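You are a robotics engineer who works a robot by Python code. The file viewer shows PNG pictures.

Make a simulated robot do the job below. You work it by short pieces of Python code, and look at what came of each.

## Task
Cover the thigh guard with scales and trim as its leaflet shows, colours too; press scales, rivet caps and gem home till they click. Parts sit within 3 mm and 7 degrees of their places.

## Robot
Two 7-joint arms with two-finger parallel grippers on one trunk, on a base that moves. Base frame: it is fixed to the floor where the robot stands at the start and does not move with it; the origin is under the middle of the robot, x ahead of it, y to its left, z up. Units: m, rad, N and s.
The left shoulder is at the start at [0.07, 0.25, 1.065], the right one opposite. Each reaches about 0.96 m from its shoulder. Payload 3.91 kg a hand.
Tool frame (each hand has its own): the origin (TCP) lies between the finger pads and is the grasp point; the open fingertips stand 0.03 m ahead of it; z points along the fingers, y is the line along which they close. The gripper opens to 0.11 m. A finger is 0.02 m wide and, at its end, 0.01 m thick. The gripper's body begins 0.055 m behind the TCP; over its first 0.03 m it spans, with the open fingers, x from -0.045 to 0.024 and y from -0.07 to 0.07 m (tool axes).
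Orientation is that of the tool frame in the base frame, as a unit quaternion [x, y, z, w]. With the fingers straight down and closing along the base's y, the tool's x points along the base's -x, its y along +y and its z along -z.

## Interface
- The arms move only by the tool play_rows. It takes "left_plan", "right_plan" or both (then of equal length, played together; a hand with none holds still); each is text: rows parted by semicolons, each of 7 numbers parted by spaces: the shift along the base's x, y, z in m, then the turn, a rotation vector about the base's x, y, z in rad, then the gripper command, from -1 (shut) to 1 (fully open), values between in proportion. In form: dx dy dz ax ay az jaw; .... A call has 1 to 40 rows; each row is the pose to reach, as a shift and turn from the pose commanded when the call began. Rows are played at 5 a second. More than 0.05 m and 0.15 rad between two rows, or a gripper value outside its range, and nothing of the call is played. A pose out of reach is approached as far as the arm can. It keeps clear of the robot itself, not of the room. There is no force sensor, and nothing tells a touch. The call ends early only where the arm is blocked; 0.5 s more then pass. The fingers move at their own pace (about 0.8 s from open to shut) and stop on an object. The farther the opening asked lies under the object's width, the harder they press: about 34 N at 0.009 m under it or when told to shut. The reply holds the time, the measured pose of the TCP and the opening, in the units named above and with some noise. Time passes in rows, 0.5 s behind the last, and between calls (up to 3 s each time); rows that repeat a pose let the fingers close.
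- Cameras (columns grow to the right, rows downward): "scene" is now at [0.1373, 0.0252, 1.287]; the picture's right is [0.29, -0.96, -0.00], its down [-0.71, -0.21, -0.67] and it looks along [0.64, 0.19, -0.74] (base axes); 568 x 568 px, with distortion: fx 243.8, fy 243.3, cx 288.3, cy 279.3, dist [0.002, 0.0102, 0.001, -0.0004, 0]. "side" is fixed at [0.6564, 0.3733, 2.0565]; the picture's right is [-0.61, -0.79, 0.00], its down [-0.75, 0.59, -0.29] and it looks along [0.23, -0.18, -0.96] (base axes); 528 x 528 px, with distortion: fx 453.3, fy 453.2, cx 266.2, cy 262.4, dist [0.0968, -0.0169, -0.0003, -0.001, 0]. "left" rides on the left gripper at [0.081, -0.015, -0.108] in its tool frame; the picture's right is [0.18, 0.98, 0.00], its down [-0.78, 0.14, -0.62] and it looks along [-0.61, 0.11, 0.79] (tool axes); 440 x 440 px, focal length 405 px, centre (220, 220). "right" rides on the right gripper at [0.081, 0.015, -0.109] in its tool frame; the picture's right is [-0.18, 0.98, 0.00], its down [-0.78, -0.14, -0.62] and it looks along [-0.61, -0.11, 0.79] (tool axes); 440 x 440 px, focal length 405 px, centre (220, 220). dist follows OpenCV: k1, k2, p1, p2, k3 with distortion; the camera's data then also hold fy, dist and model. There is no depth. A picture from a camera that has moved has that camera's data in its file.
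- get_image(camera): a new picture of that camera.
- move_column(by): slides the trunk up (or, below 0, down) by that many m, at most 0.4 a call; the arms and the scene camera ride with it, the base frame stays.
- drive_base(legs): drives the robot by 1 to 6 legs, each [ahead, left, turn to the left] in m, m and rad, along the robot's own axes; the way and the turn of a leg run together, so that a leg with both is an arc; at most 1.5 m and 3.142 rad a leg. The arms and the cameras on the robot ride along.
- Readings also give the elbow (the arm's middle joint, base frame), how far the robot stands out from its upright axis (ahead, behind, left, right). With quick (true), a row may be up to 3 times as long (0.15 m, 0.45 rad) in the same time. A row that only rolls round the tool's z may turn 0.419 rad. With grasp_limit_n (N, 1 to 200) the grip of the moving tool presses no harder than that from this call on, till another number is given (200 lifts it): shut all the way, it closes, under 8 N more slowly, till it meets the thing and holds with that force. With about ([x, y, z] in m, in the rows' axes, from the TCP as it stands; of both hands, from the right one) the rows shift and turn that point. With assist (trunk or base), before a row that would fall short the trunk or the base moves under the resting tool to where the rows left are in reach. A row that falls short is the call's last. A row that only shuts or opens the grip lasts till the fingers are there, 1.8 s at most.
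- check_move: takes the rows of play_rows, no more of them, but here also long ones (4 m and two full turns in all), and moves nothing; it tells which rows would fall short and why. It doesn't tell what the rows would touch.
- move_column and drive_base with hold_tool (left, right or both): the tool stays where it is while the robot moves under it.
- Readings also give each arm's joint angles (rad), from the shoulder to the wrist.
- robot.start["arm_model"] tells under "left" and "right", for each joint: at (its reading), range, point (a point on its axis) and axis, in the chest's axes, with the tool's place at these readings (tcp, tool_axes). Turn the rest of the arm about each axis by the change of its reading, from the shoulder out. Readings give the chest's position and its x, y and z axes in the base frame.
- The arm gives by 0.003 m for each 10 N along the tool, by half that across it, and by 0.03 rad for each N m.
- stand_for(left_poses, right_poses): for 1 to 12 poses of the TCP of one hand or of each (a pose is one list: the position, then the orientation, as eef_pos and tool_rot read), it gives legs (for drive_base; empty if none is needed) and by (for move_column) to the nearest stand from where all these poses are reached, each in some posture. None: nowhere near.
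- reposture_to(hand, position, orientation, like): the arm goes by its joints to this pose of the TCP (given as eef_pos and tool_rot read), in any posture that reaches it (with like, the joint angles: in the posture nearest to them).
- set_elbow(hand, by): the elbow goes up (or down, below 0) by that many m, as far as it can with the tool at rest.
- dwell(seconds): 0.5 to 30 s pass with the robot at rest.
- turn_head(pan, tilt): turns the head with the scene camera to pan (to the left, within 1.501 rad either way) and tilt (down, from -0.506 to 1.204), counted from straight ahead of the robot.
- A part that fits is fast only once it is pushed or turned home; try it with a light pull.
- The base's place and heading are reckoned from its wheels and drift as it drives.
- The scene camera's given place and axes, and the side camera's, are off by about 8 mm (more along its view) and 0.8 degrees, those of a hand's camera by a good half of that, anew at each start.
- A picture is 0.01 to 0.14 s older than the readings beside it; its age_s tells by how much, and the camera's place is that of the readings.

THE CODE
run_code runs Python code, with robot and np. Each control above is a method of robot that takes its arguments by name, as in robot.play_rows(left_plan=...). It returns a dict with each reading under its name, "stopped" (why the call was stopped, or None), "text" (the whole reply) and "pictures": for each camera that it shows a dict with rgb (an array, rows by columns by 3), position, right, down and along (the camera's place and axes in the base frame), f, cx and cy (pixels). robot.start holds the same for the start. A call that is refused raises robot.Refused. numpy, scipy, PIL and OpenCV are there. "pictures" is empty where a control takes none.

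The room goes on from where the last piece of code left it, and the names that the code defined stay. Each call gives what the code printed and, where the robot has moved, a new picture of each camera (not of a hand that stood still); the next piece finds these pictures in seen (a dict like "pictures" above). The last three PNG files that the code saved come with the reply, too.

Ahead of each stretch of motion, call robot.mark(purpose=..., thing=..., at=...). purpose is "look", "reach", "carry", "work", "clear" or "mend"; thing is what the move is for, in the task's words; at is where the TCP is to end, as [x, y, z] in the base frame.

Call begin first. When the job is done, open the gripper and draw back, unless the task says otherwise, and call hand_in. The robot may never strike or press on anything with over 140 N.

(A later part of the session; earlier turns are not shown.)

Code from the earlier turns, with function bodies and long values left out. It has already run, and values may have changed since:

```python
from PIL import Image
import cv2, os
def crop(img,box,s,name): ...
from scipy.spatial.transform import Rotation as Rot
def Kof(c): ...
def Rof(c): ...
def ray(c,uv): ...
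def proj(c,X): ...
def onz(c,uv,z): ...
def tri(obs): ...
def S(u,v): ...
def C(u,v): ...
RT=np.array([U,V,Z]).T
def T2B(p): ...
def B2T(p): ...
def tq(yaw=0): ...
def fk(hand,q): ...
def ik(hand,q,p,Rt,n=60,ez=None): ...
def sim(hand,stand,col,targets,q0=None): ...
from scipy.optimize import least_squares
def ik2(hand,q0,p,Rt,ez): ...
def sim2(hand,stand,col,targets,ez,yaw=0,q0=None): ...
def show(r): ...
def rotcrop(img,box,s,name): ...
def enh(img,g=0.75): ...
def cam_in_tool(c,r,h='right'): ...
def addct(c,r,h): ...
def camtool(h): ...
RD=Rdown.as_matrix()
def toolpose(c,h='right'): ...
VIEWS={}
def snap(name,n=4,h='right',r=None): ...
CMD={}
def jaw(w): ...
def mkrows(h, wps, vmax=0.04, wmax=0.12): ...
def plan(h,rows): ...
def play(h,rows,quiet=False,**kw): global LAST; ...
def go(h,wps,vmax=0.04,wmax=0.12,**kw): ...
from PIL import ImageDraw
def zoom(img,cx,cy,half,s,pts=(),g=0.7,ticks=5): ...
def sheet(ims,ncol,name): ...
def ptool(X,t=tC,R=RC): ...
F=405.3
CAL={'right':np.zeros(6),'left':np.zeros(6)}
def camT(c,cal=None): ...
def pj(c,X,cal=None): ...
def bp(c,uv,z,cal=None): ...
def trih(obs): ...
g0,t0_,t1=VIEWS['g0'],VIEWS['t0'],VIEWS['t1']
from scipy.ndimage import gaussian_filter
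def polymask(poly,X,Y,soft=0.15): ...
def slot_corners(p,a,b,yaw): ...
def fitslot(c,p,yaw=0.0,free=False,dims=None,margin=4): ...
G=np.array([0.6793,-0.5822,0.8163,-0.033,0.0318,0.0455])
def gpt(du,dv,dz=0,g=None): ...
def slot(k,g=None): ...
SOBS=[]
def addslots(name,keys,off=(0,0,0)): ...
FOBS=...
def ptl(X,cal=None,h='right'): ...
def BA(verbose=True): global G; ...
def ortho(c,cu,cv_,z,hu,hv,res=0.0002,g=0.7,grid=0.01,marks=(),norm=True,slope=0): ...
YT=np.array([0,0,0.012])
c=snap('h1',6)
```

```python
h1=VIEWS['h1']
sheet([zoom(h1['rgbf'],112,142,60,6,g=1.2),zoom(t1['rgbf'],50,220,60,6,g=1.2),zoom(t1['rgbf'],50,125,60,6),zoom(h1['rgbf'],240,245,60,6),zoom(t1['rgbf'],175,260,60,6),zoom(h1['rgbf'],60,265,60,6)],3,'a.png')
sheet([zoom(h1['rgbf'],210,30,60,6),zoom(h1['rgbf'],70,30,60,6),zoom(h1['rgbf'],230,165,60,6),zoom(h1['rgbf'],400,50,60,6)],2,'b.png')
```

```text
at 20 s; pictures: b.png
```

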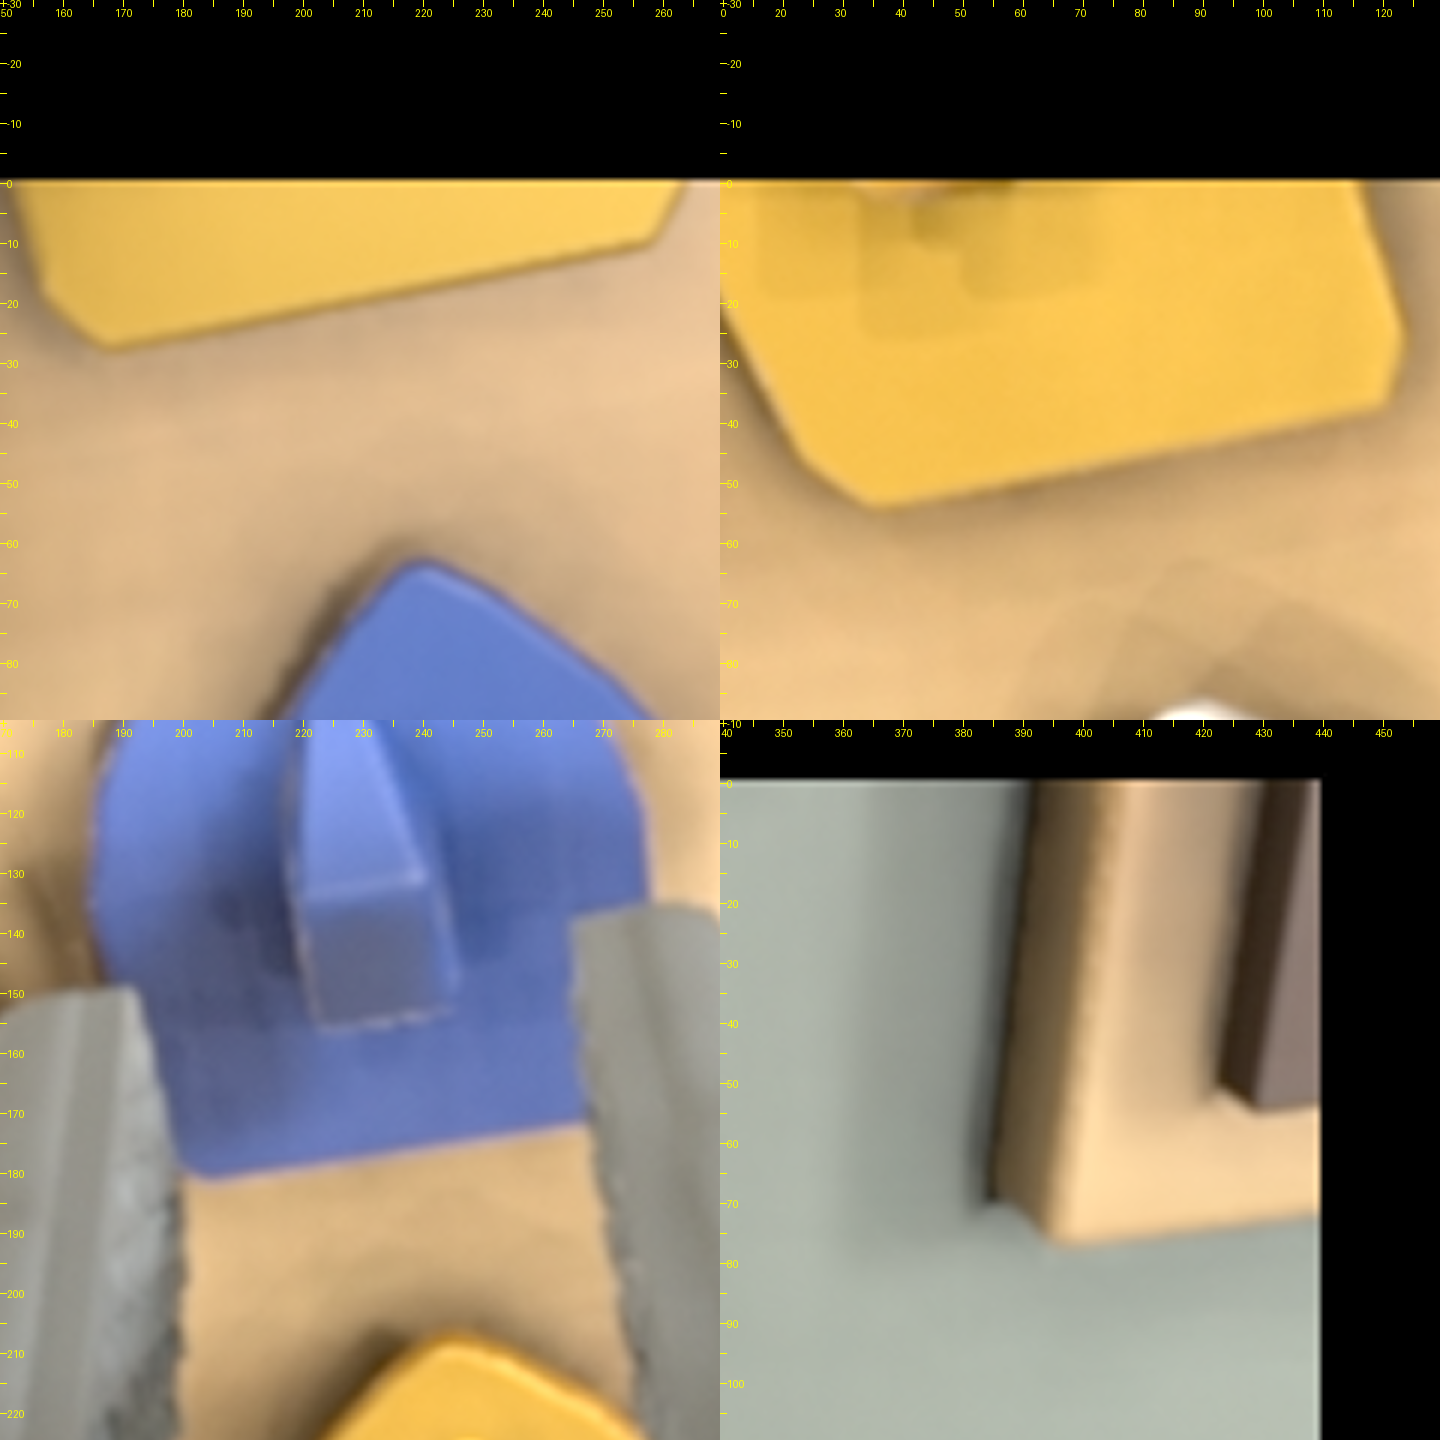

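View /workdir/runs/start0/a.png

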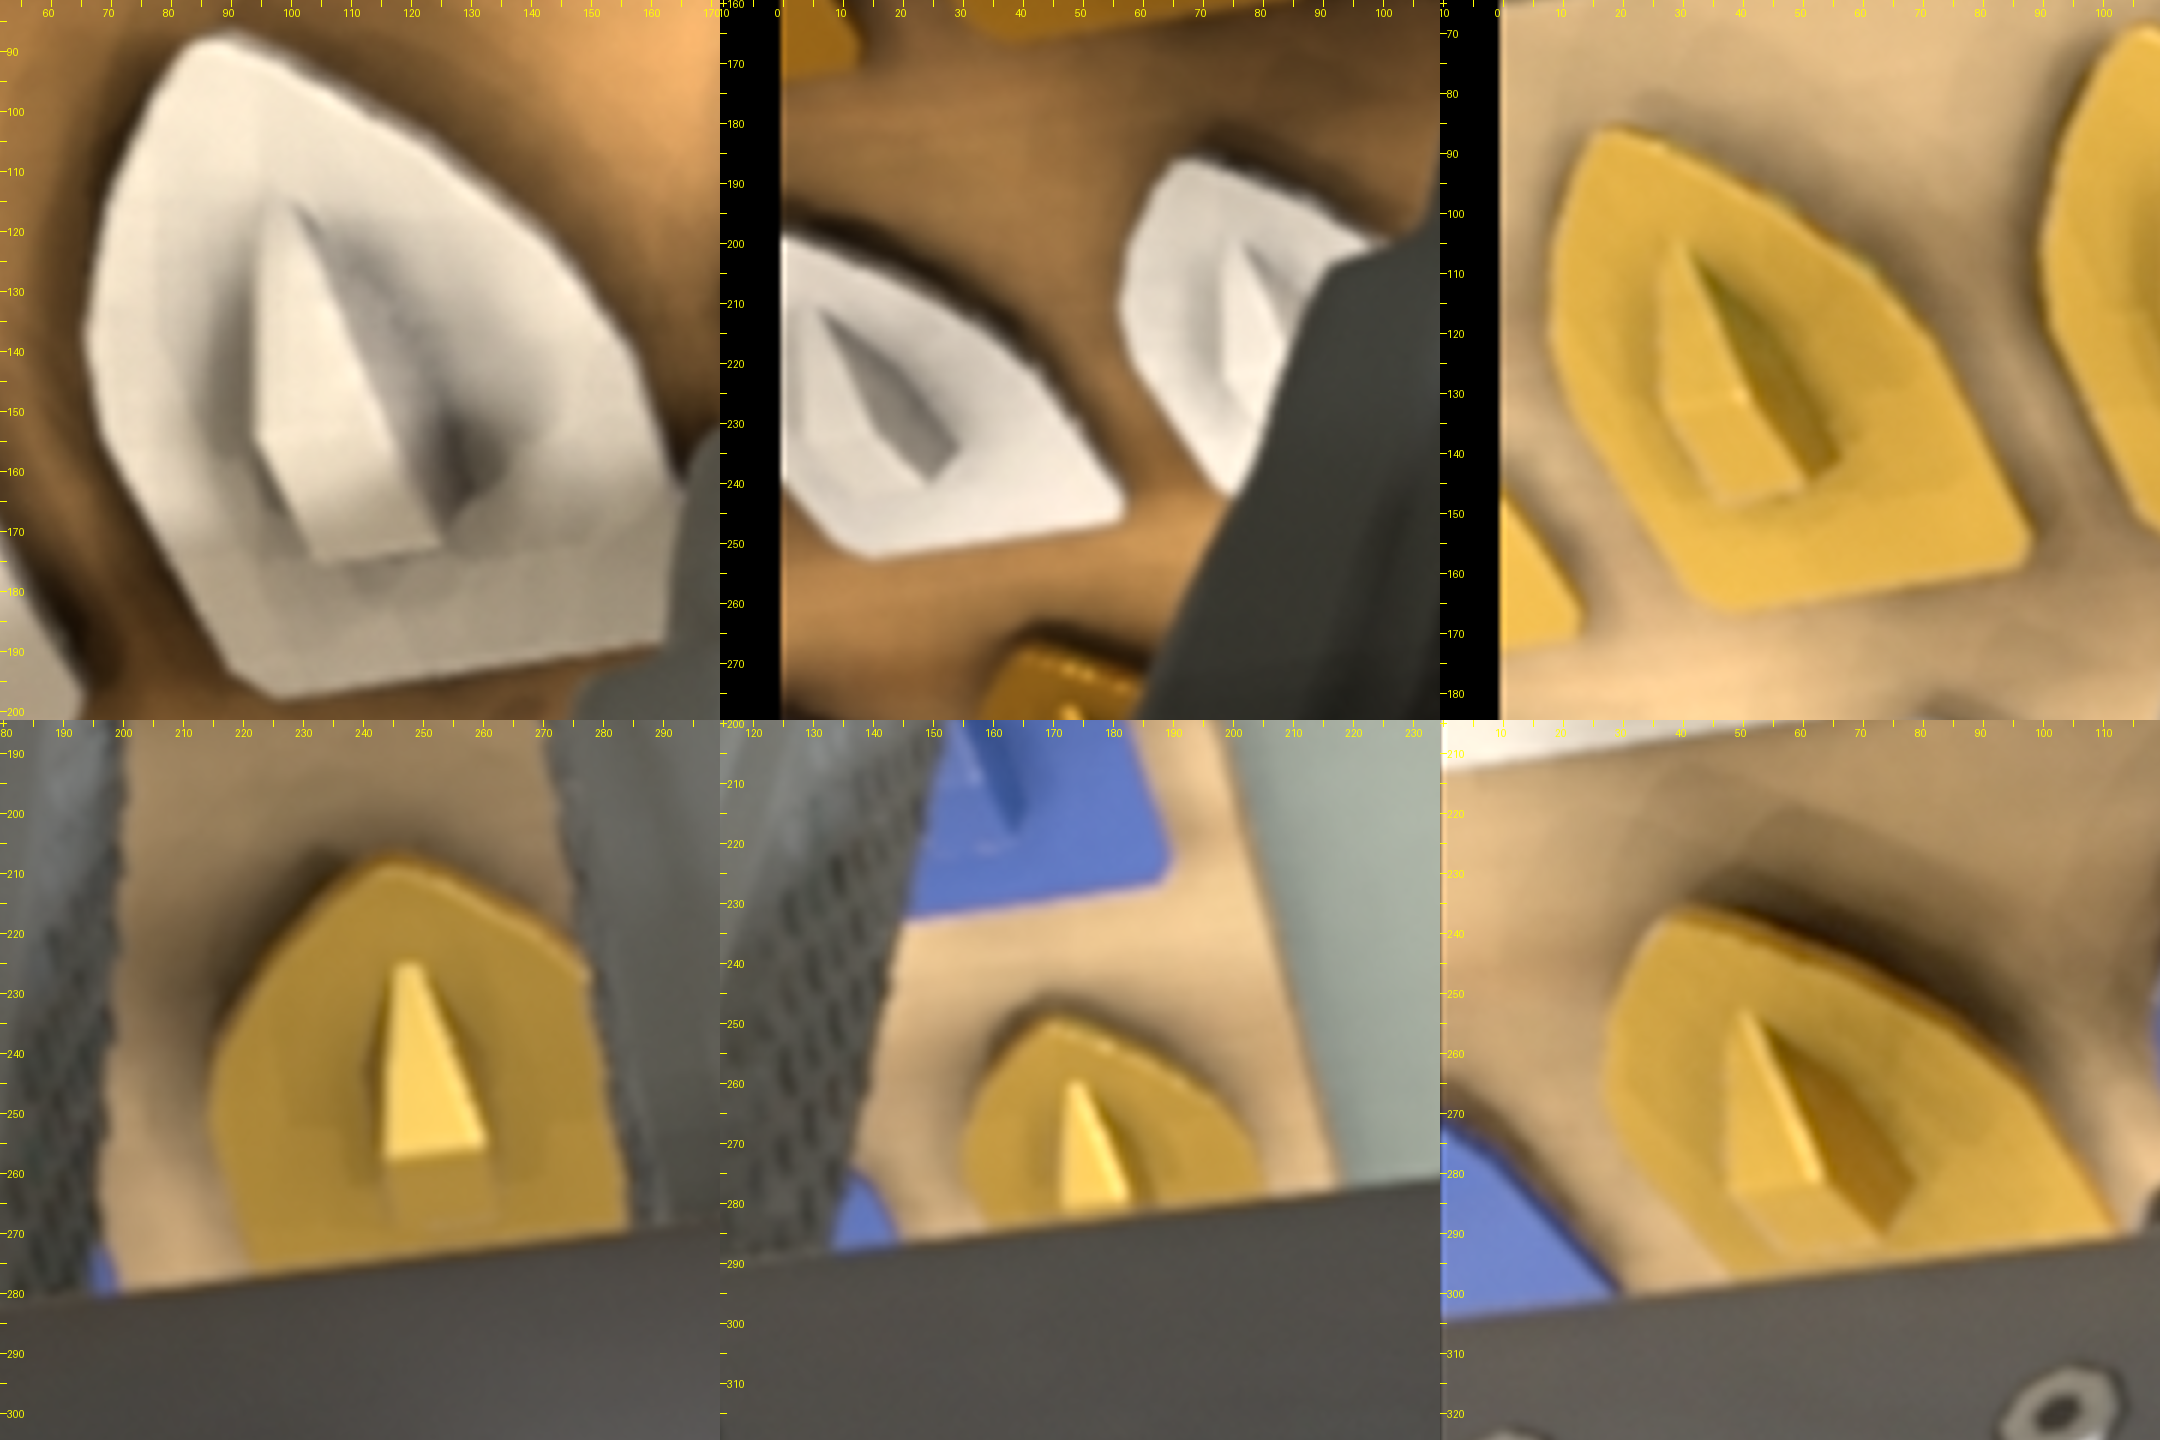

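```python
KOBS=[]
def K(view,ij,**kw):
    for k,uv in kw.items():
        s={'p':1,'m':-1}.get(k[-1],0);KOBS.append((view,ij,k.rstrip('pm'),s,np.array(uv,float)))
K('t1',(0,0),Bp=(164,144.5),Bm=(112,154.5),T=(106.5,69.5),R1p=(132.5,131),R1m=(117.5,133.7),R2p=(124.7,115.5),R2m=(111,117.5),R3=(114,89),R0p=(136.3,126.5))
K('t1',(0,1),Bp=(86,158.7),Bm=(36.5,166.5),T=(17.5,86.5),R1p=(50.5,146),R1m=(37,149),R2p=(39.5,130.5),R2m=(26.5,132.5),R3=(29,105),R0p=(56.5,141))
K('t1',(1,2),Bp=(56,246.5),Bm=(14,252.5),R1p=(25,240.5),R2p=(15,229),R0p=(29.5,234),R3=(5.5,211))
K('t1',(1,1),T=(66.5,186.7),R3=(75.5,200));K('t1',(1,0),Bp=(187.5,226.5),R1p=(163.5,218.7))
K('t1',(2,0),T=(170.3,249.3),R3=(173.7,259.7),R2p=(182.5,279.3))
K('h1',(0,0),Bp=(258,9.7),Bm=(167.5,27.7),Cm=(156.5,18));K('h1',(0,1),Bp=(120,37),Bm=(35.5,54.3),Cp=(123.5,25),Cm=(24,46.5))
K('h1',(1,0),T=(219.5,63.7),R3=(224.5,91.5),R2p=(239.3,130.7),R2m=(220.3,133.5),R1p=(243,153),R1m=(223,155.7),Bm=(204,181))
K('h1',(1,1),T=(86.5,88.5),R3=(98,115),R2p=(115,152),R2m=(94.5,155),R1p=(124.7,172.3),R1m=(104.5,175.3),Bm=(97.5,198),Cm=(89.5,193),R0p=(131,164))
K('h1',(2,0),T=(244.7,208.7),R3=(247.5,225),R2p=(260.5,255.3),R2m=(243.5,257.7))
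K('h1',(2,2),T=(37.5,237),R3=(50.7,253),R2p=(63,281.3),R2m=(48,283.7),R0p=(78.7,281.3))
K('g0',(0,0),R1p=(15,209),R2p=(3.5,200),R0p=(20.3,204.3))
FOBS+=[(0.028,-1,1,(192.5,148.7)),(0.028,1,1,(264.5,137.7))]
PTS={'boardBR':np.array([0.795,-0.698,0.81]),'leathBR':np.array([0.783,-0.688,0.82]),'postR':np.array([0.773,-0.66,0.839]),'trayFL':np.array([0.686,-0.744,0.81])}
POBS=[('g0','boardBR',(128.5,238.5)),('t0','boardBR',(249.5,175)),('h1','boardBR',(395,77)),('g0','leathBR',(133,233.5)),('t0','leathBR',(262,166.5)),('h1','leathBR',(429,55)),('g0','postR',(159,233.5)),('t1','postR',(306.2,162.5)),('g0','trayFL',(21,135.7)),('t1','trayFL',(152.3,34.2))]
KP={'B':[0,0.018,0.815],'C':[-0.003,0.021,0.815],'T':[-0.058,0,0.823],'R1':[-0.015,0.005,0.826],'R2':[-0.03,0.005,0.83],'R3':[-0.046,0,0.824],'R0':[-0.015,0.005,0.818]}
KP={k:np.array(v,float) for k,v in KP.items()}
TR=np.array([0.756,-0.7745,0.012,0.075,0.057]);JIT={}
def traypose(ij,tr=None,jit=None):
    tr=TR if tr is None else tr;jit=JIT if jit is None else jit;c,s=np.cos(tr[2]),np.sin(tr[2]);a,b=ij[0]*tr[3],-ij[1]*tr[4]
    return np.array([tr[0]+c*a-s*b,tr[1]+s*a+c*b,tr[2]])+jit.get(ij,0)
def spt(pose,p):
    c,s=np.cos(pose[2]),np.sin(pose[2]);return np.array([pose[0]+c*p[0]-s*p[1],pose[1]+s*p[0]+c*p[1],p[2]])
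FIX=np.zeros(3);FG=np.array([0.0095,0.03,0])
def BA2():
    global G,TR,FIX,FG
    ijs=sorted(set(o[1] for o in KOBS));kn=list(KP);pn=list(PTS)
    x0=np.r_[CAL['right'],G,FIX,FG,TR,np.ravel([KP[k] for k in kn]),np.ravel([JIT.get(i,np.zeros(3)) for i in ijs]),np.ravel([PTS[k] for k in pn])]
    def unpack(x):
        a=23+3*len(kn);b=a+3*len(ijs)
        return x[:6],x[6:12],x[12:15],x[15:18],x[18:23],dict(zip(kn,x[23:a].reshape(-1,3))),dict(zip(ijs,x[a:b].reshape(-1,3))),dict(zip(pn,x[b:].reshape(-1,3)))
    def res(x,parts=False):
        cal,g,fx,fg,tr,kp,jit,pts=unpack(x)
        for n in ('g0','t0'): VIEWS[n]['fix']=fx
        a=np.array([pj(VIEWS[n],slot(k,g),cal)[0]-uv for n,k,uv in SOBS])
        t,R=TC;t2,R2_=t+R@cal[3:6],R@Rot.from_rotvec(cal[:3]).as_matrix()
        b=np.array([ptool([sx*fg[0],sy*(w/2+fg[2]),fg[1]],t2,R2_)[0]-uv for w,sy,sx,uv in FOBS])
        k=np.array([pj(VIEWS[n],spt(traypose(ij,tr,jit),kp[kk]*[1,s,1]),cal)[0]-uv for n,ij,kk,s,uv in KOBS])
        p=np.array([pj(VIEWS[n],pts[kk],cal)[0]-uv for n,kk,uv in POBS])
        if parts:return a,b,k,p
        return np.r_[a.ravel()/0.3,b.ravel()/0.6,k.ravel()/0.6,p.ravel()/0.5,cal[:3]/0.008,cal[3:]/0.004,fx/[0.003,0.003,0.01],(fg-[0.009,0.03,0])/[0.002,0.001,0.0005],(np.array([jit[i] for i in ijs])/[0.0004,0.0004,0.01]).ravel(),kp['B'][0]*1e5,kp['T'][1]*1e4,kp['R3'][1]*1e4]
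    TC=camtool('right')
    s=least_squares(res,x0,x_scale=1e-3,loss='soft_l1',f_scale=2,max_nfev=12)
    cal,G,FIX,FG,TR,kp,jit,pts=unpack(s.x);CAL['right']=cal.copy();KP.update(kp);JIT.update(jit);PTS.update(pts);R_=res(s.x,True)
    sdv=np.sqrt(np.diag(np.linalg.inv(s.jac.T@s.jac)))
    print('cal',cal,'\nG',G,'\nfix',FIX,'finger',FG,'\nTR',TR,'\nsd',np.round(sdv[:23]*1000,2),'\nrms',[round(float(q.std()),2) for q in R_])
    print('KP',kp,'\njit',{k:np.round(v*1000,1) for k,v in jit.items()},'\npts',pts)
    return R_
R_=BA2()
print(np.round(R_[1],1).tolist());print(np.round(R_[3],1).tolist())
print([(o[:4],np.round(e,1).tolist()) for o,e in zip(KOBS,R_[2]) if np.abs(e).max()>1])
```

```text
cal [-0.0093  0.0115  0.0057 -0.0074  0.0013 -0.006 ] 
G [ 0.6787 -0.5868  0.8234 -0.0305  0.0316  0.0455] 
fix [ 0.0009 -0.0008  0.0028] finger [0.0095 0.0293 0.0003] 
TR [ 0.7612 -0.7736  0.012   0.0768  0.0582] 
sd [2.08 1.37 1.71 0.27 0.76 1.17 0.56 0.28 1.32 2.48 0.06 0.07 0.19 0.15 1.9  0.12 1.07 0.2  0.6  0.32 2.99 0.31 0.29] 
rms [0.38, 0.95, 0.72, 1.15]
KP {'B': array([-0.    ,  0.019 ,  0.8134]), 'C': array([-0.0034,  0.022 ,  0.8135]), 'T': array([-0.0603, -0.    ,  0.8203]), 'R1': array([-0.0198,  0.0051,  0.8258]), 'R2': array([-0.0328,  0.0046,  0.829 ]), 'R3': array([-0.047 , -0.    ,  0.8184]), 'R0': array([-0.0189,  0.006 ,  0.8171])} 
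jit {(0, 0): array([-0.1,  0.1,  0.7]), (0, 1): array([0.1, 0.2, 3.2]), (1, 0): array([ 0. , -0.1, -1.4]), (1, 1): array([ 0.2, -0.3, -1.7]), (1, 2): array([-0.4,  0.3, -1.2]), (2, 0): array([ 0.3,  0. , -0.7]), (2, 2): array([-0.2, -0.2,  0.8])} 
pts {'boardBR': array([ 0.7988, -0.6968,  0.8121]), 'leathBR': array([ 0.787 , -0.6871,  0.8205]), 'postR': array([ 0.775 , -0.6587,  0.8423]), 'trayFL': array([ 0.6887, -0.7423,  0.8109])}
[[-0.7, 1.1], [0.5, 1.0], [-0.1, -1.4], [-0.7, -3.3], [0.1, 0.7], [0.3, -0.3], [-0.0, -0.5], [0.6, 0.2], [0.2, 0.6], [-0.2, -0.2]]
[[-0.2, -0.5], [0.3, 1.4], [-0.1, -1.4], [0.1, -1.0], [-0.3, 0.3], [0.1, -4.6], [-0.0, 0.2], [0.0, -0.1], [-0.6, -0.7], [0.4, 0.5]]
[(('t1', (1, 2), 'R2', 1), [-0.5, 2.7]), (('t1', (1, 1), 'T', 0), [1.0, 0.1]), (('t1', (1, 0), 'R1', 1), [0.0, 1.7]), (('t1', (2, 0), 'T', 0), [-0.3, 1.2]), (('h1', (0, 0), 'B', 1), [0.1, -2.5]), (('h1', (0, 0), 'B', -1), [-1.2, -2.2]), (('h1', (0, 1), 'B', 1), [-0.6, -2.0]), (('h1', (0, 1), 'B', -1), [-1.6, -2.1]), (('h1', (1, 0), 'R1', 1), [1.8, -0.8]), (('h1', (1, 1), 'R2', 1), [-1.2, 0.0]), (('h1', (2, 2), 'T', 0), [1.5, 0.9]), (('g0', (0, 0), 'R2', 1), [0.4, -1.6]), (('g0', (0, 0), 'R0', 1), [0.0, -1.1])]
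at 20 s; pictures: none, as the robot has not moved
```

```python
def BA3(sf=1e-6,sk=1e-6,sview=1e-6,srot=1e-6,stilt=1e-6,skip=()):
    ijs=sorted(set(o[1] for o in KOBS));kn=list(KP);pn=list(PTS);vn=['g0','t0','t1','h1']
    x0=np.r_[CAL['right'],G,FIX,FG,TR,np.ravel([KP[k] for k in kn]),np.ravel([JIT.get(i,np.zeros(3)) for i in ijs]),np.ravel([PTS[k] for k in pn]),np.zeros(4+6*len(vn))]
    a_=23+3*len(kn);b_=a_+3*len(ijs);c_=b_+3*len(pn)
    TC=camtool('right')
    def res(x,parts=False):
        cal,g,fx,fg,tr,kp,jit,pts=x[:6],x[6:12],x[12:15],x[15:18],x[18:23],dict(zip(kn,x[23:a_].reshape(-1,3))),dict(zip(ijs,x[a_:b_].reshape(-1,3))),dict(zip(pn,x[b_:c_].reshape(-1,3)))
        df,k1,tu,tv=x[c_:c_+4];dv=dict(zip(vn,x[c_+4:].reshape(-1,6)))
        cams={}
        for n in vn:
            c=dict(VIEWS[n]);
            if n in('g0','t0'):c['fix']=fx
            o,R=camT(c,cal);cams[n]=(o+dv[n][:3],Rot.from_rotvec(dv[n][3:]).as_matrix()@R)
        def pr(o,R,X):
            Xc=(np.array(X)-o)@R;m=Xc[:2]/Xc[2];return F*(1+df)*m*(1+k1*m@m)+219.5
        def sl(k):
            p=slot(k,g);p[2]+=tu*(p[0]-g[0])+tv*(p[1]-g[1]);return p
        a=np.array([pr(*cams[n],sl(k))-uv for n,k,uv in SOBS])
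        t,R=TC;t2,R2_=t+R@cal[3:6],R@Rot.from_rotvec(cal[:3]).as_matrix()
        b=np.array([pr(t2,R2_,[sx*fg[0],sy*(w/2+fg[2]),fg[1]])-uv for w,sy,sx,uv in FOBS])
        k=np.array([pr(*cams[n],spt(traypose(ij,tr,jit),kp[kk]*[1,s,1]))-uv for n,ij,kk,s,uv in KOBS])
        p=np.array([pr(*cams[n],pts[kk])-uv for n,kk,uv in POBS])
        if parts:return a,b,k,p
        return np.r_[a.ravel()/0.3,b.ravel()/0.6,k.ravel()/0.6,p.ravel()/0.5,cal[:3]/0.008,cal[3:]/0.004,fx/[0.003,0.003,0.01],(fg-[0.009,0.03,0])/[0.002,0.001,0.0005],(np.array([jit[i] for i in ijs])/[0.0004,0.0004,0.01]).ravel(),kp['B'][0]*1e5,kp['T'][1]*1e4,kp['R3'][1]*1e4,df/sf,k1/sk,tu/stilt,tv/stilt,(x[c_+4:].reshape(-1,6)/([sview]*3+[srot]*3)).ravel()]
    s=least_squares(res,x0,x_scale=1e-3,loss='soft_l1',f_scale=2,max_nfev=10);x=s.x;R_=res(x,True)
    print('cost %.1f'%s.cost,'rms',[round(float(q.std()),2) for q in R_],'cal',x[:6],'G',x[6:12],'fix',x[12:15],'extra',x[c_:c_+4])
    if sview>1e-5:print(np.round(x[c_+4:].reshape(-1,6)*1000,1))
    print('  KPz',{k:np.round(v,4).tolist() for k,v in zip(kn,x[23:a_].reshape(-1,3))},'pts z',x[b_:c_][2::3])
    return x,R_
BA3(sf=0.03);BA3(sk=0.1);BA3(stilt=0.05);x,R_=BA3(sview=0.0015,srot=0.003)
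```

```text
cost 103.9 rms [0.22, 1.31, 0.55, 0.47] cal [-0.0182  0.0074  0.0118 -0.0068 -0.0007 -0.0084] G [ 0.6811 -0.5871  0.8221 -0.0391  0.0317  0.0454] fix [ 0.0013 -0.0007  0.002 ] extra [0.018 0.    0.    0.   ]
  KPz {'B': [0.0, 0.0187, 0.8141], 'C': [-0.0041, 0.0217, 0.8143], 'T': [-0.0604, -0.0, 0.821], 'R1': [-0.0202, 0.005, 0.8263], 'R2': [-0.0331, 0.0046, 0.8295], 'R3': [-0.0471, -0.0, 0.8191], 'R0': [-0.0189, 0.0057, 0.8172]} pts z [0.8121 0.8208 0.841  0.809 ]
cost 110.4 rms [0.28, 1.25, 0.56, 0.52] cal [-0.0158  0.0123  0.0113 -0.0076 -0.0002 -0.0054] G [ 0.6799 -0.5864  0.8231 -0.0365  0.0317  0.0455] fix [ 0.0012 -0.0007  0.002 ] extra [ 0.     -0.0007  0.      0.    ]
  KPz {'B': [0.0, 0.0189, 0.8129], 'C': [-0.004, 0.0219, 0.8131], 'T': [-0.0609, 0.0, 0.8201], 'R1': [-0.0205, 0.005, 0.8255], 'R2': [-0.0335, 0.0046, 0.8287], 'R3': [-0.0476, -0.0, 0.8182], 'R0': [-0.0195, 0.006, 0.8168]} pts z [0.8119 0.8203 0.842  0.8096]
cost 101.3 rms [0.18, 1.33, 0.55, 0.48] cal [-0.0166  0.014   0.0128 -0.0079 -0.0004 -0.0053] G [ 0.6804 -0.5862  0.8225 -0.0346  0.0315  0.0455] fix [ 0.0013 -0.0006  0.001 ] extra [0.     0.     0.0185 0.0131]
  KPz {'B': [-0.0, 0.0189, 0.8125], 'C': [-0.0041, 0.0219, 0.8128], 'T': [-0.0608, 0.0, 0.8195], 'R1': [-0.0204, 0.005, 0.825], 'R2': [-0.0334, 0.0046, 0.8282], 'R3': [-0.0475, -0.0, 0.8176], 'R0': [-0.0194, 0.006, 0.8163]} pts z [0.8116 0.8201 0.8419 0.8089]
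cost 59.4 rms [0.08, 0.61, 0.52, 0.21] cal [-0.0038  0.0077 -0.0027 -0.0065  0.0017 -0.0052] G [ 0.6784 -0.5871  0.8207 -0.0275  0.0318  0.0458] fix [ 0.0012 -0.0003  0.0003] extra [ 0. -0.  0. -0.]
[[-0.5  0.2  0.1  0.   0.3 -1.3]
 [ 0.8 -0.2  0.3 -0.  -0.8  0.5]
 [ 0.6 -0.  -0.3  1.2 -0.7 -1.5]
 [-0.7  0.2  0.2  0.2  2.   0.5]]
  KPz {'B': [-0.0, 0.0189, 0.814], 'C': [-0.0041, 0.0219, 0.8145], 'T': [-0.0598, 0.0, 0.821], 'R1': [-0.0196, 0.0051, 0.8261], 'R2': [-0.0324, 0.0046, 0.8292], 'R3': [-0.0466, 0.0, 0.819], 'R0': [-0.0186, 0.0058, 0.8171]} pts z [0.8115 0.82   0.84   0.8096]
at 20 s; pictures: none, as the robot has not moved
```

```python
def camT(c,cal=None,dv=None):
    cal=CAL[c.get('hand','right')] if cal is None else cal
    if '_R' not in c: c['_R']=RT.T@Rof(c).T; c['_o']=B2T(c['position'])
    Rn,o=c['_R'],c['_o']
    o=o+Rn@cal[3:6];R=Rn@Rot.from_rotvec(cal[:3]).as_matrix()
    if 'fix' in c:
        du,dw,dy=c['fix'];Rz=Rot.from_euler('z',dy).as_matrix();pv=np.array([0.7,-0.65,0])
        o=Rz@(o-pv)+pv+[du,dw,0];R=Rz@R
    dv=c.get('dv') if dv is None else dv
    if dv is not None: o=o+dv[:3];R=Rot.from_rotvec(dv[3:]).as_matrix()@R
    return o,R
def prj(o,R,X):
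    Xc=(np.atleast_2d(X)-o)@R;return F*Xc[:,:2]/Xc[:,2:]+219.5
from scipy.sparse import lil_matrix
def BA4(sview=0.0007,srot=0.002,nfev=10):
    global G,TR,FIX,FG
    ijs=sorted(set(o[1] for o in KOBS));kn=list(KP);pn=list(PTS);vn=sorted(set(o[0] for o in SOBS+KOBS+POBS))
    x0=np.r_[CAL['right'],G,FIX,FG,TR,np.ravel([KP[k] for k in kn]),np.ravel([JIT.get(i,np.zeros(3)) for i in ijs]),np.ravel([PTS[k] for k in pn]),np.ravel([VIEWS[n].get('dv',np.zeros(6)) for n in vn])]
    a_=23+3*len(kn);b_=a_+3*len(ijs);c_=b_+3*len(pn);TC=camtool('right')
    def unpack(x): return x[:6],x[6:12],x[12:15],x[15:18],x[18:23],dict(zip(kn,x[23:a_].reshape(-1,3))),dict(zip(ijs,x[a_:b_].reshape(-1,3))),dict(zip(pn,x[b_:c_].reshape(-1,3))),dict(zip(vn,x[c_:].reshape(-1,6)))
    def res(x,parts=False):
        cal,g,fx,fg,tr,kp,jit,pts,dv=unpack(x)
        for n in('g0','t0'):VIEWS[n]['fix']=fx
        cams={n:camT(VIEWS[n],cal,dv[n]) for n in vn}
        a=np.array([prj(*cams[n],slot(k,g))[0]-uv for n,k,uv in SOBS])
        t,R=TC;t2,R2_=t+R@cal[3:6],R@Rot.from_rotvec(cal[:3]).as_matrix()
        b=np.array([prj(t2,R2_,[sx*fg[0],sy*(w/2+fg[2]),fg[1]])[0]-uv for w,sy,sx,uv in FOBS])
        k=np.array([prj(*cams[n],spt(traypose(ij,tr,jit),kp[kk]*[1,s,1]))[0]-uv for n,ij,kk,s,uv in KOBS])
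        p=np.array([prj(*cams[n],pts[kk])[0]-uv for n,kk,uv in POBS])
        if parts:return a,b,k,p
        return np.r_[a.ravel()/0.2,b.ravel()/0.6,k.ravel()/0.6,p.ravel()/0.5,cal[:3]/0.008,cal[3:]/0.004,fx/[0.003,0.003,0.01],(fg-[0.009,0.03,0])/[0.002,0.001,0.0005],(np.array([jit[i] for i in ijs])/[0.0004,0.0004,0.01]).ravel(),kp['B'][0]*1e5,kp['T'][1]*1e4,kp['R3'][1]*1e4,(x[c_:].reshape(-1,6)/([sview]*3+[srot]*3)).ravel()]
    s=least_squares(res,x0,x_scale=1e-3,loss='soft_l1',f_scale=2,max_nfev=nfev);x=s.x;R_=res(x,True)
    cal,G,FIX,FG,TR,kp,jit,pts,dv=unpack(x);CAL['right']=cal.copy();KP.update(kp);JIT.update(jit);PTS.update(pts)
    for n in vn:VIEWS[n]['dv']=dv[n].copy()
    sdv=np.sqrt(np.diag(np.linalg.inv(s.jac.T@s.jac)))
    print('cost %.1f'%s.cost,'rms',[round(float(q.std()),2) for q in R_],'\ncal',cal,'G',G,'\nfix',FIX,'finger',FG,'TR',TR,'\nsd',np.round(sdv[:23]*1000,2))
    for n in vn:print(n,np.round(dv[n]*1000,1))
    print({k:np.round(v,4).tolist() for k,v in kp.items()},{k:np.round(v,4).tolist() for k,v in pts.items()})
    return R_
KOBS=[o for o in KOBS if o[:3]!=('t1',(1,2),'R2')]
R_=BA4()
sl=(KP['B'][2]-KP['T'][2])/(0-KP['T'][0]);print('slope',sl)
ims=[]
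for v,ij in (('t1',(0,0)),('h1',(1,0)),('h1',(1,1))):
    p=traypose(ij);print(p);ims.append(ortho(VIEWS[v],p[0]-0.03,p[1],KP['B'][2]-sl*0.03,0.036,0.028,0.0001,slope=sl,grid=0.005))
sheet(ims,3,'a.png')
```

```text
cost 69.4 rms [0.11, 0.85, 0.5, 0.27] 
cal [-0.0089  0.0107  0.0039 -0.0072  0.0012 -0.0059] G [ 0.6787 -0.5868  0.8224 -0.03    0.0318  0.0456] 
fix [ 0.0011 -0.0006  0.0022] finger [0.0096 0.0296 0.0003] TR [ 0.7612 -0.7735  0.0119  0.0763  0.058 ] 
sd [3.49 2.89 2.16 0.5  0.85 1.13 0.89 1.01 1.92 3.35 0.19 0.27 0.99 1.   2.74 0.13 1.   0.2  0.98 0.72 3.85 0.6  0.48]
g0 [-0.4  0.1  0.1 -0.2  0.5 -0.6]
h1 [-0.5  0.  -0.  -0.1  0.5  0.5]
t0 [ 0.5 -0.1  0.3 -0.1 -0.4  0. ]
t1 [ 0.3  0.  -0.3  0.1 -0.1 -0.3]
{'B': [-0.0, 0.0189, 0.8136], 'C': [-0.0041, 0.0219, 0.814], 'T': [-0.0603, -0.0, 0.8206], 'R1': [-0.0199, 0.0051, 0.8259], 'R2': [-0.0328, 0.0046, 0.8292], 'R3': [-0.0469, -0.0, 0.8186], 'R0': [-0.0189, 0.0059, 0.817]} {'boardBR': [0.7985, -0.6968, 0.812], 'leathBR': [0.7877, -0.6871, 0.8205], 'postR': [0.775, -0.6588, 0.8419], 'trayFL': [0.6887, -0.7425, 0.8107]}
slope -0.11648426254972315
[ 0.7611 -0.7735  0.0125]
[ 0.8372 -0.7726  0.0104]
[ 0.8382 -0.8309  0.0102]
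at 20 s; pictures: a.png
```

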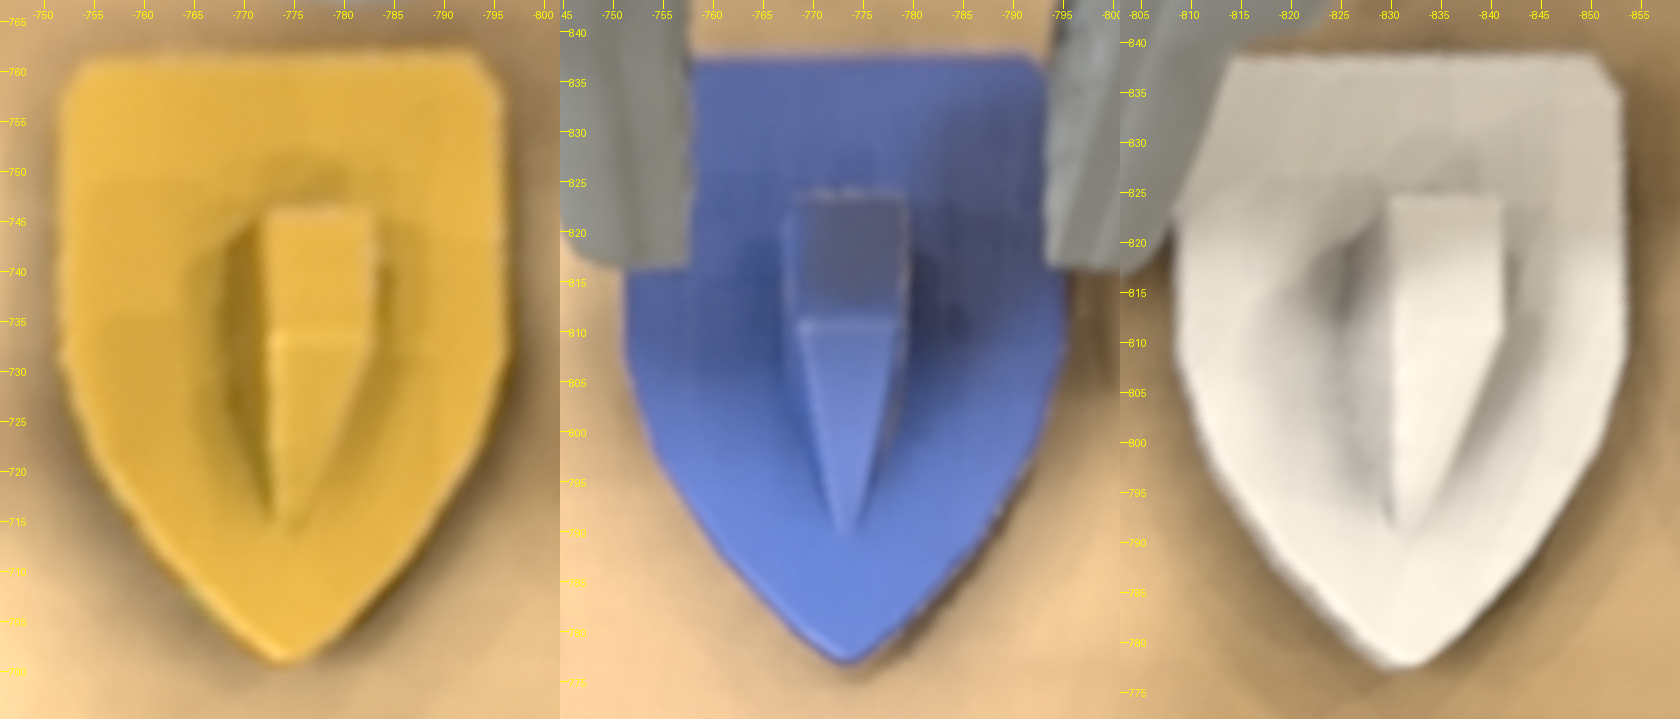

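```python
PIT=0.10
def rv(yaw,pit=None,roll=0):
    return (Rot.from_euler('z',yaw)*Rot.from_euler('y',PIT if pit is None else pit)*Rot.from_euler('x',roll)).as_rotvec()
def Rtool(r): return Rot.from_rotvec(r).as_matrix()@RD
def tcp_for_tip(p,r): return np.array(p)-0.0297*Rtool(r)[:,2]
def truetool(c):
    o,R=camT(c);h=c['hand'];t,Rc=camtool(h);cal=CAL[h]
    t2,R2_=t+Rc@cal[3:6],Rc@Rot.from_rotvec(cal[:3]).as_matrix()
    Rt=R@R2_.T;return o-Rt@t2,Rt
def cmdoff(c): return CMD[c['hand']][0]-truetool(c)[0]
GX=-0.0225
sp=traypose((1,0));rg=rv(sp[2]);tip=spt(sp,[GX,0,0.8174]);pg=tcp_for_tip(tip,rg)
off=cmdoff(h1);print(pg,off)
off=np.array([0.0002,0,-0.0005])
robot.mark(purpose='reach',thing='blue scale',at=list(T2B(pg)))
r=go('right',[(pg+off+[0,0,0.012],rg,jaw(0.026),2),(pg+off,rg,jaw(0.024),2)])
c=snap('pre1',4)
r=go('right',[(pg+off,rg,-1,1)])
c2=snap('grip1',4)
sheet([zoom(c['rgbf'],220,125,110,4),zoom(c2['rgbf'],220,125,110,4)],2,'a.png')
```

```text
[ 0.8176 -0.7729  0.847 ] [ 0.0004 -0.0001 -0.0009]
t 21.9 stopped None T [ 0.8168 -0.7739  0.8494] w 0.0244 elbow [ 0.466 -0.839  1.07 ] q [ 0.27  1.09 -0.37  1.56  1.13 -1.61  0.22] chest z 1.2487
pre1 tool [ 0.8163 -0.7737  0.8488] rot [-0.0047  0.098   0.0098] cmd-meas [ 1.5057  0.8284 -2.3931] [0.0042 0.002  0.0006]
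t 22.5 stopped None T [ 0.8166 -0.7739  0.8495] w 0.0108 elbow [ 0.469 -0.837  1.074] q [ 0.27  1.09 -0.36  1.56  1.13 -1.61  0.22] chest z 1.2487
grip1 tool [ 0.8161 -0.7737  0.849 ] rot [-0.0033  0.0989  0.0105] cmd-meas [ 1.669   0.7974 -2.5754] [ 0.0027  0.0011 -0.0001]
at 23 s; pictures: scene, right, side, a.png
```

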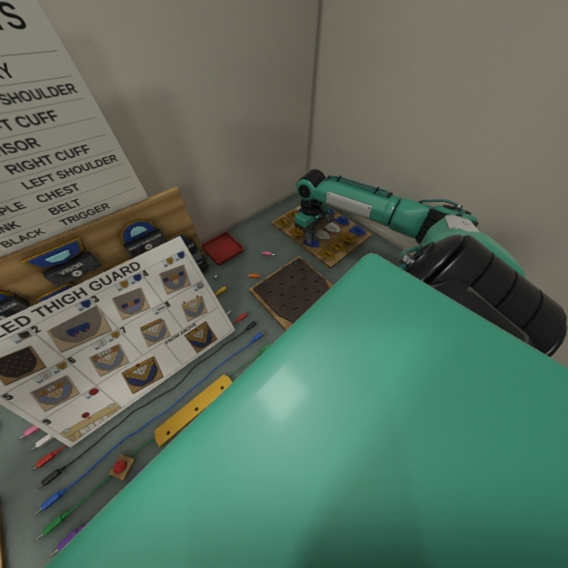

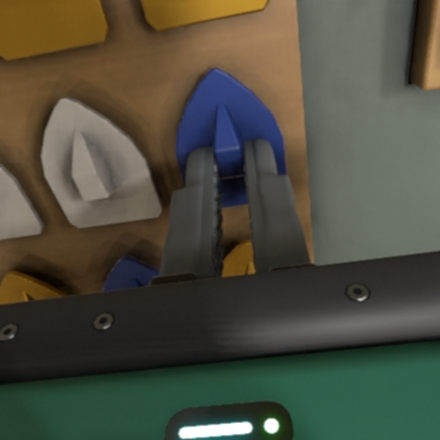

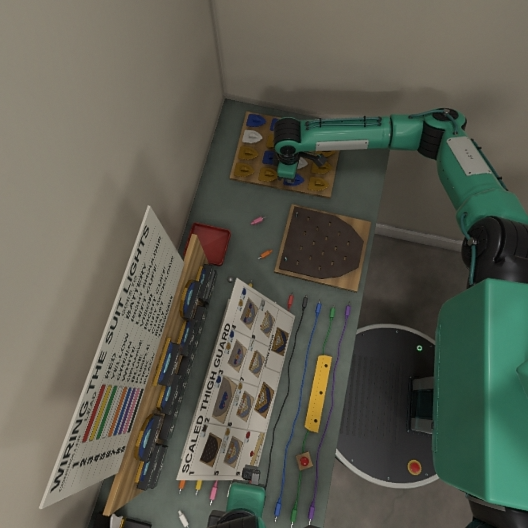

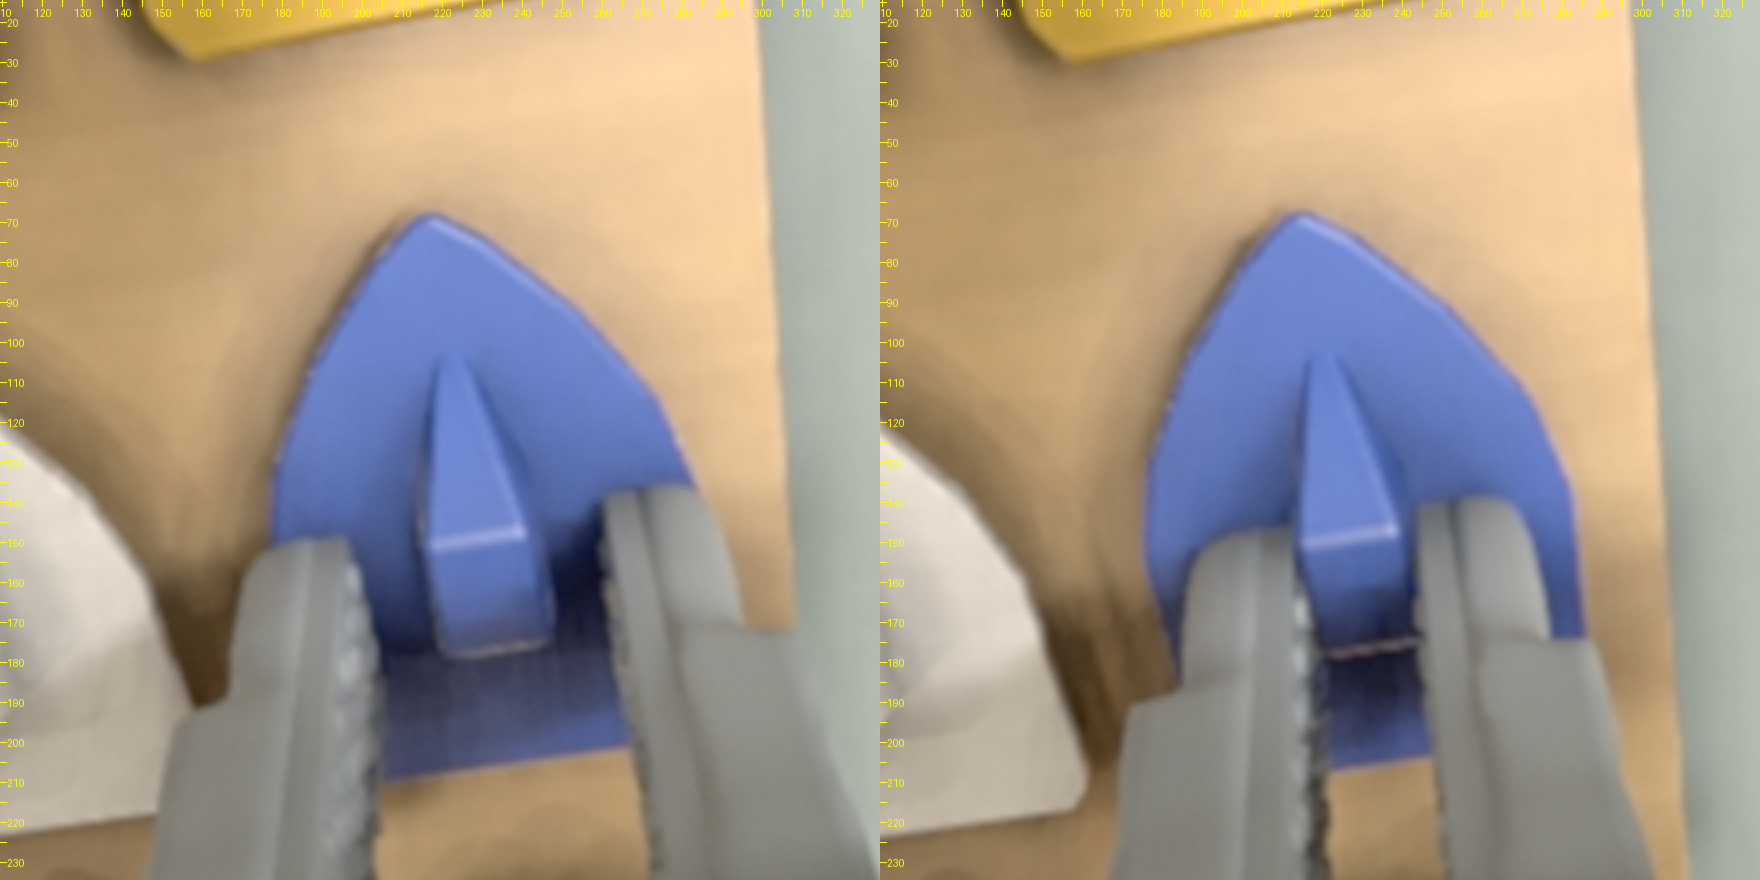

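```python
from scipy.ndimage import map_coordinates
OUT=np.array([(0,0.019),(-0.004,0.022),(-0.030,0.0222),(-0.041,0.0186),(-0.0505,0.0117),(-0.0585,0.0035),(-0.0605,0.0)])
ZB=0.8136;SL=0.1165;TH=0.002
def outline3(out=None):
    out=OUT if out is None else out
    P_=np.r_[out,(out[::-1]*[1,-1])[1:]]
    return np.c_[P_,-SL*P_[:,0]]     # scale frame: origin at blunt edge top centre
def fingermask(c,w=None):
    w=c['w'] if w is None else w;m=np.zeros((440,440),np.uint8)
    for sg in(-1,1):
        for (za,zb,t,hw) in [(0.031,0.0,0.0115,0.011),(0.009,-0.056,0.017,0.0125)]:
            P_=[[x,sg*(w/2+y),z] for x in(-hw,hw) for y in(-0.001,t) for z in(za,zb)]
            cv2.fillConvexPoly(m,cv2.convexHull(ptl(np.array(P_),h=c['hand']).astype(np.int32)),1)
    if c['hand']=='right': cv2.fillConvexPoly(m,np.array([[0,296],[439,248],[439,439],[0,439]]),1)
    else: cv2.fillConvexPoly(m,np.array([[0,228],[439,286],[439,439],[0,439]]),1)
    return cv2.dilate(m,np.ones((5,5),np.uint8))>0
def Tm(p,r):
    T=np.eye(4);T[:3,:3]=Rot.from_rotvec(r).as_matrix() if np.size(r)==3 else r;T[:3,3]=p;return T
def app(T,X): return np.atleast_2d(X)@T[:3,:3].T+T[:3,3]
def edge_samples(c,T,step=0.002,out=None,th=None):
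    V_=outline3(out);o,_=camT(c);ol=app(np.linalg.inv(T),o)[0];S_=[];n=len(V_)
    for i in range(n):
        a,b=V_[i],V_[(i+1)%n];L=np.linalg.norm(b-a);k=max(1,int(L/step));e=(b-a)/L;nr=np.array([e[1],-e[0],0])
        for s in (np.arange(k)+.5)/k:
            p=a+s*(b-a);low=float(nr@(ol-p)>0);S_.append((i,s,low))
    return np.array(S_)
def sample_pts(S_,out=None,th=None):
    V_=outline3(out);i=S_[:,0].astype(int);a,b=V_[i],V_[(i+1)%len(V_)]
    P_=a+S_[:,1:2]*(b-a);P_[:,2]-=S_[:,2]*(TH if th is None else th);return P_,b-a
def chroma(c):
    if 'chr' not in c:
        I=gaussian_filter(c['rgbf'],(0.5,0.5,0))+6;L=np.log(I);c['chr']=I
    return c['chr']
def find_edges(c,T,rad=4,mask=None,sel=None):
    S_=edge_samples(c,T);P_,E=sample_pts(S_)
    if sel is not None: k=sel(P_);S_,P_,E=S_[k],P_[k],E[k]
    uv=pj(c,app(T,P_));tv=pj(c,app(T,P_+0.01*E))-uv;tv/=np.linalg.norm(tv,axis=1)[:,None];nv=np.c_[tv[:,1],-tv[:,0]]
    cen=pj(c,app(T,[-0.025,0,0.003]))[0];nv*=np.sign(((uv-cen)*nv).sum(1))[:,None]
    mask=fingermask(c) if mask is None else mask;I=chroma(c);d=np.arange(-rad-2,rad+2.01,0.25);res=[]
    for s,p,t,n in zip(S_,uv,tv,nv):
        Q=p+d[:,None,None]*n+np.array([-1,0,1])[None,:,None]*t
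        if Q.min()<1 or Q.max()>438 or mask[Q[...,1].astype(int),Q[...,0].astype(int)][8:-8].any():continue
        pr=np.stack([map_coordinates(I[...,ch],[Q[...,1],Q[...,0]],order=1).mean(1) for ch in range(3)],1)
        ci=pr[:4].mean(0);ci=ci/np.linalg.norm(ci)
        g=(pr[4:]-pr[:-4]);br=g@ci;gc=g-br[:,None]*ci
        sc_=np.linalg.norm(gc,axis=1)*3+0.5*np.abs(br);dd=d[2:-2];ok=np.abs(dd)<=rad;sc_=np.where(ok,sc_,0);j=sc_.argmax()
        if sc_[j]<4 or abs(dd[j])>rad-0.3:continue
        lo,hi=max(j-4,0),j+5;wv=np.clip(sc_[lo:hi]-0.6*sc_[j],0,None);res.append(np.r_[s,p+n*(wv@dd[lo:hi]/wv.sum()),n])
    return np.array(res)
def fitscale(c,T0,sig=(0.005,0.005,1e-5,1e-4,1e-4,0.1),rads=(6,3,2),sel=None,mask=None):
    x=np.zeros(6);mk=lambda x:T0@Tm(x[:3],x[3:])
    for rad in rads:
        E=find_edges(c,mk(x),rad,mask,sel)
        if len(E)<6:return None,99,E,x
        P_,_=sample_pts(E[:,:3])
        f=lambda x:np.r_[((pj(c,app(mk(x),P_))-E[:,3:5])*E[:,5:7]).sum(1)/0.4,x/np.array(sig)]
        s=least_squares(f,x,x_scale=1e-3,loss='cauchy',f_scale=1.5);x=s.x
    return mk(x),float(np.median(np.abs(s.fun[:-6]))*0.4),E,x
def Ttray(ij):
    p=traypose(ij);return Tm([p[0],p[1],ZB],[0,0,p[2]])
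def overlay(c,Ts,Es=(),box=(110,15,330,235),s=4,extra=()):
    cx,cy,h=(box[0]+box[2])//2,(box[1]+box[3])//2,(box[2]-box[0])//2
    I=zoom(c['rgbf'],cx,cy,h,s);d=ImageDraw.Draw(I);f=lambda uv:[tuple((p-[cx-h,cy-h]+.5)*s) for p in uv]
    for T in Ts:
        uv=pj(c,app(T,outline3()));d.line(f(np.r_[uv,uv[:1]]),fill='red')
    for P_ in extra:
        uv=pj(c,P_);d.line(f(np.r_[uv,uv[:1]]),fill='cyan')
    for E in Es:
        for p in f(E[:,3:5]):d.ellipse([p[0]-1.5,p[1]-1.5,p[0]+1.5,p[1]+1.5],fill='lime')
    return I
ims=[]
for v,ijs in (('t1',[(0,0),(0,1)]),('h1',[(1,0),(1,1),(2,0)]),('pre1',[(1,0),(1,1)]),('grip1',[(1,0),(1,1)])):
    Ts=[];Es=[]
    for ij in ijs:
        T,e,E,x=fitscale(VIEWS[v],Ttray(ij),sig=(0.005,0.005,0.003,1e-4,1e-4,0.1));print(v,ij,np.round(x*1000,2),round(e,2),len(E));Ts.append(T);Es.append(E)
        if ij==(1,0) and v!='h1':
            p,R=truetool(VIEWS[v]);print('   tips in scale frame',app(np.linalg.inv(T),[p+R@[sx*0.0095,0,0.0296] for sx in(1,-1)]))
    ims.append(overlay(VIEWS[v],Ts,Es,box=(20,0,320,300),s=3))
sheet(ims,2,'a.png')
```

```text
t1 (0, 0) [ 0.39 -0.77 -1.58  0.   -0.   -5.35] 0.23 65
t1 (0, 1) [ 1.09 -1.68 -3.44 -0.   -0.   -1.98] 0.23 83
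h1 (1, 0) [ 0.68 -0.38 -0.42 -0.   -0.   -8.54] 0.19 51
h1 (1, 1) [ 0.21  0.23  0.02  0.   -0.   17.64] 0.24 61
h1 (2, 0) [ 2.    0.26 -0.51  0.    0.   10.02] 0.16 32
pre1 (1, 0) [ -1.89  -0.87   2.22  -0.    -0.   -10.34] 0.4 40
   tips in scale frame [[-0.0313 -0.0004  0.0046]
 [-0.0123 -0.0002  0.0027]]
pre1 (1, 1) [-1.59  0.16  0.07  0.   -0.01 11.14] 0.27 61
grip1 (1, 0) [ -1.46  -2.45   0.56   0.    -0.   -43.89] 0.2 36
   tips in scale frame [[-0.032   0.0002  0.0064]
 [-0.0131  0.001   0.0045]]
grip1 (1, 1) [-1.2  -0.44 -0.31  0.01 -0.   -0.87] 0.19 70
at 23 s; pictures: a.png
```

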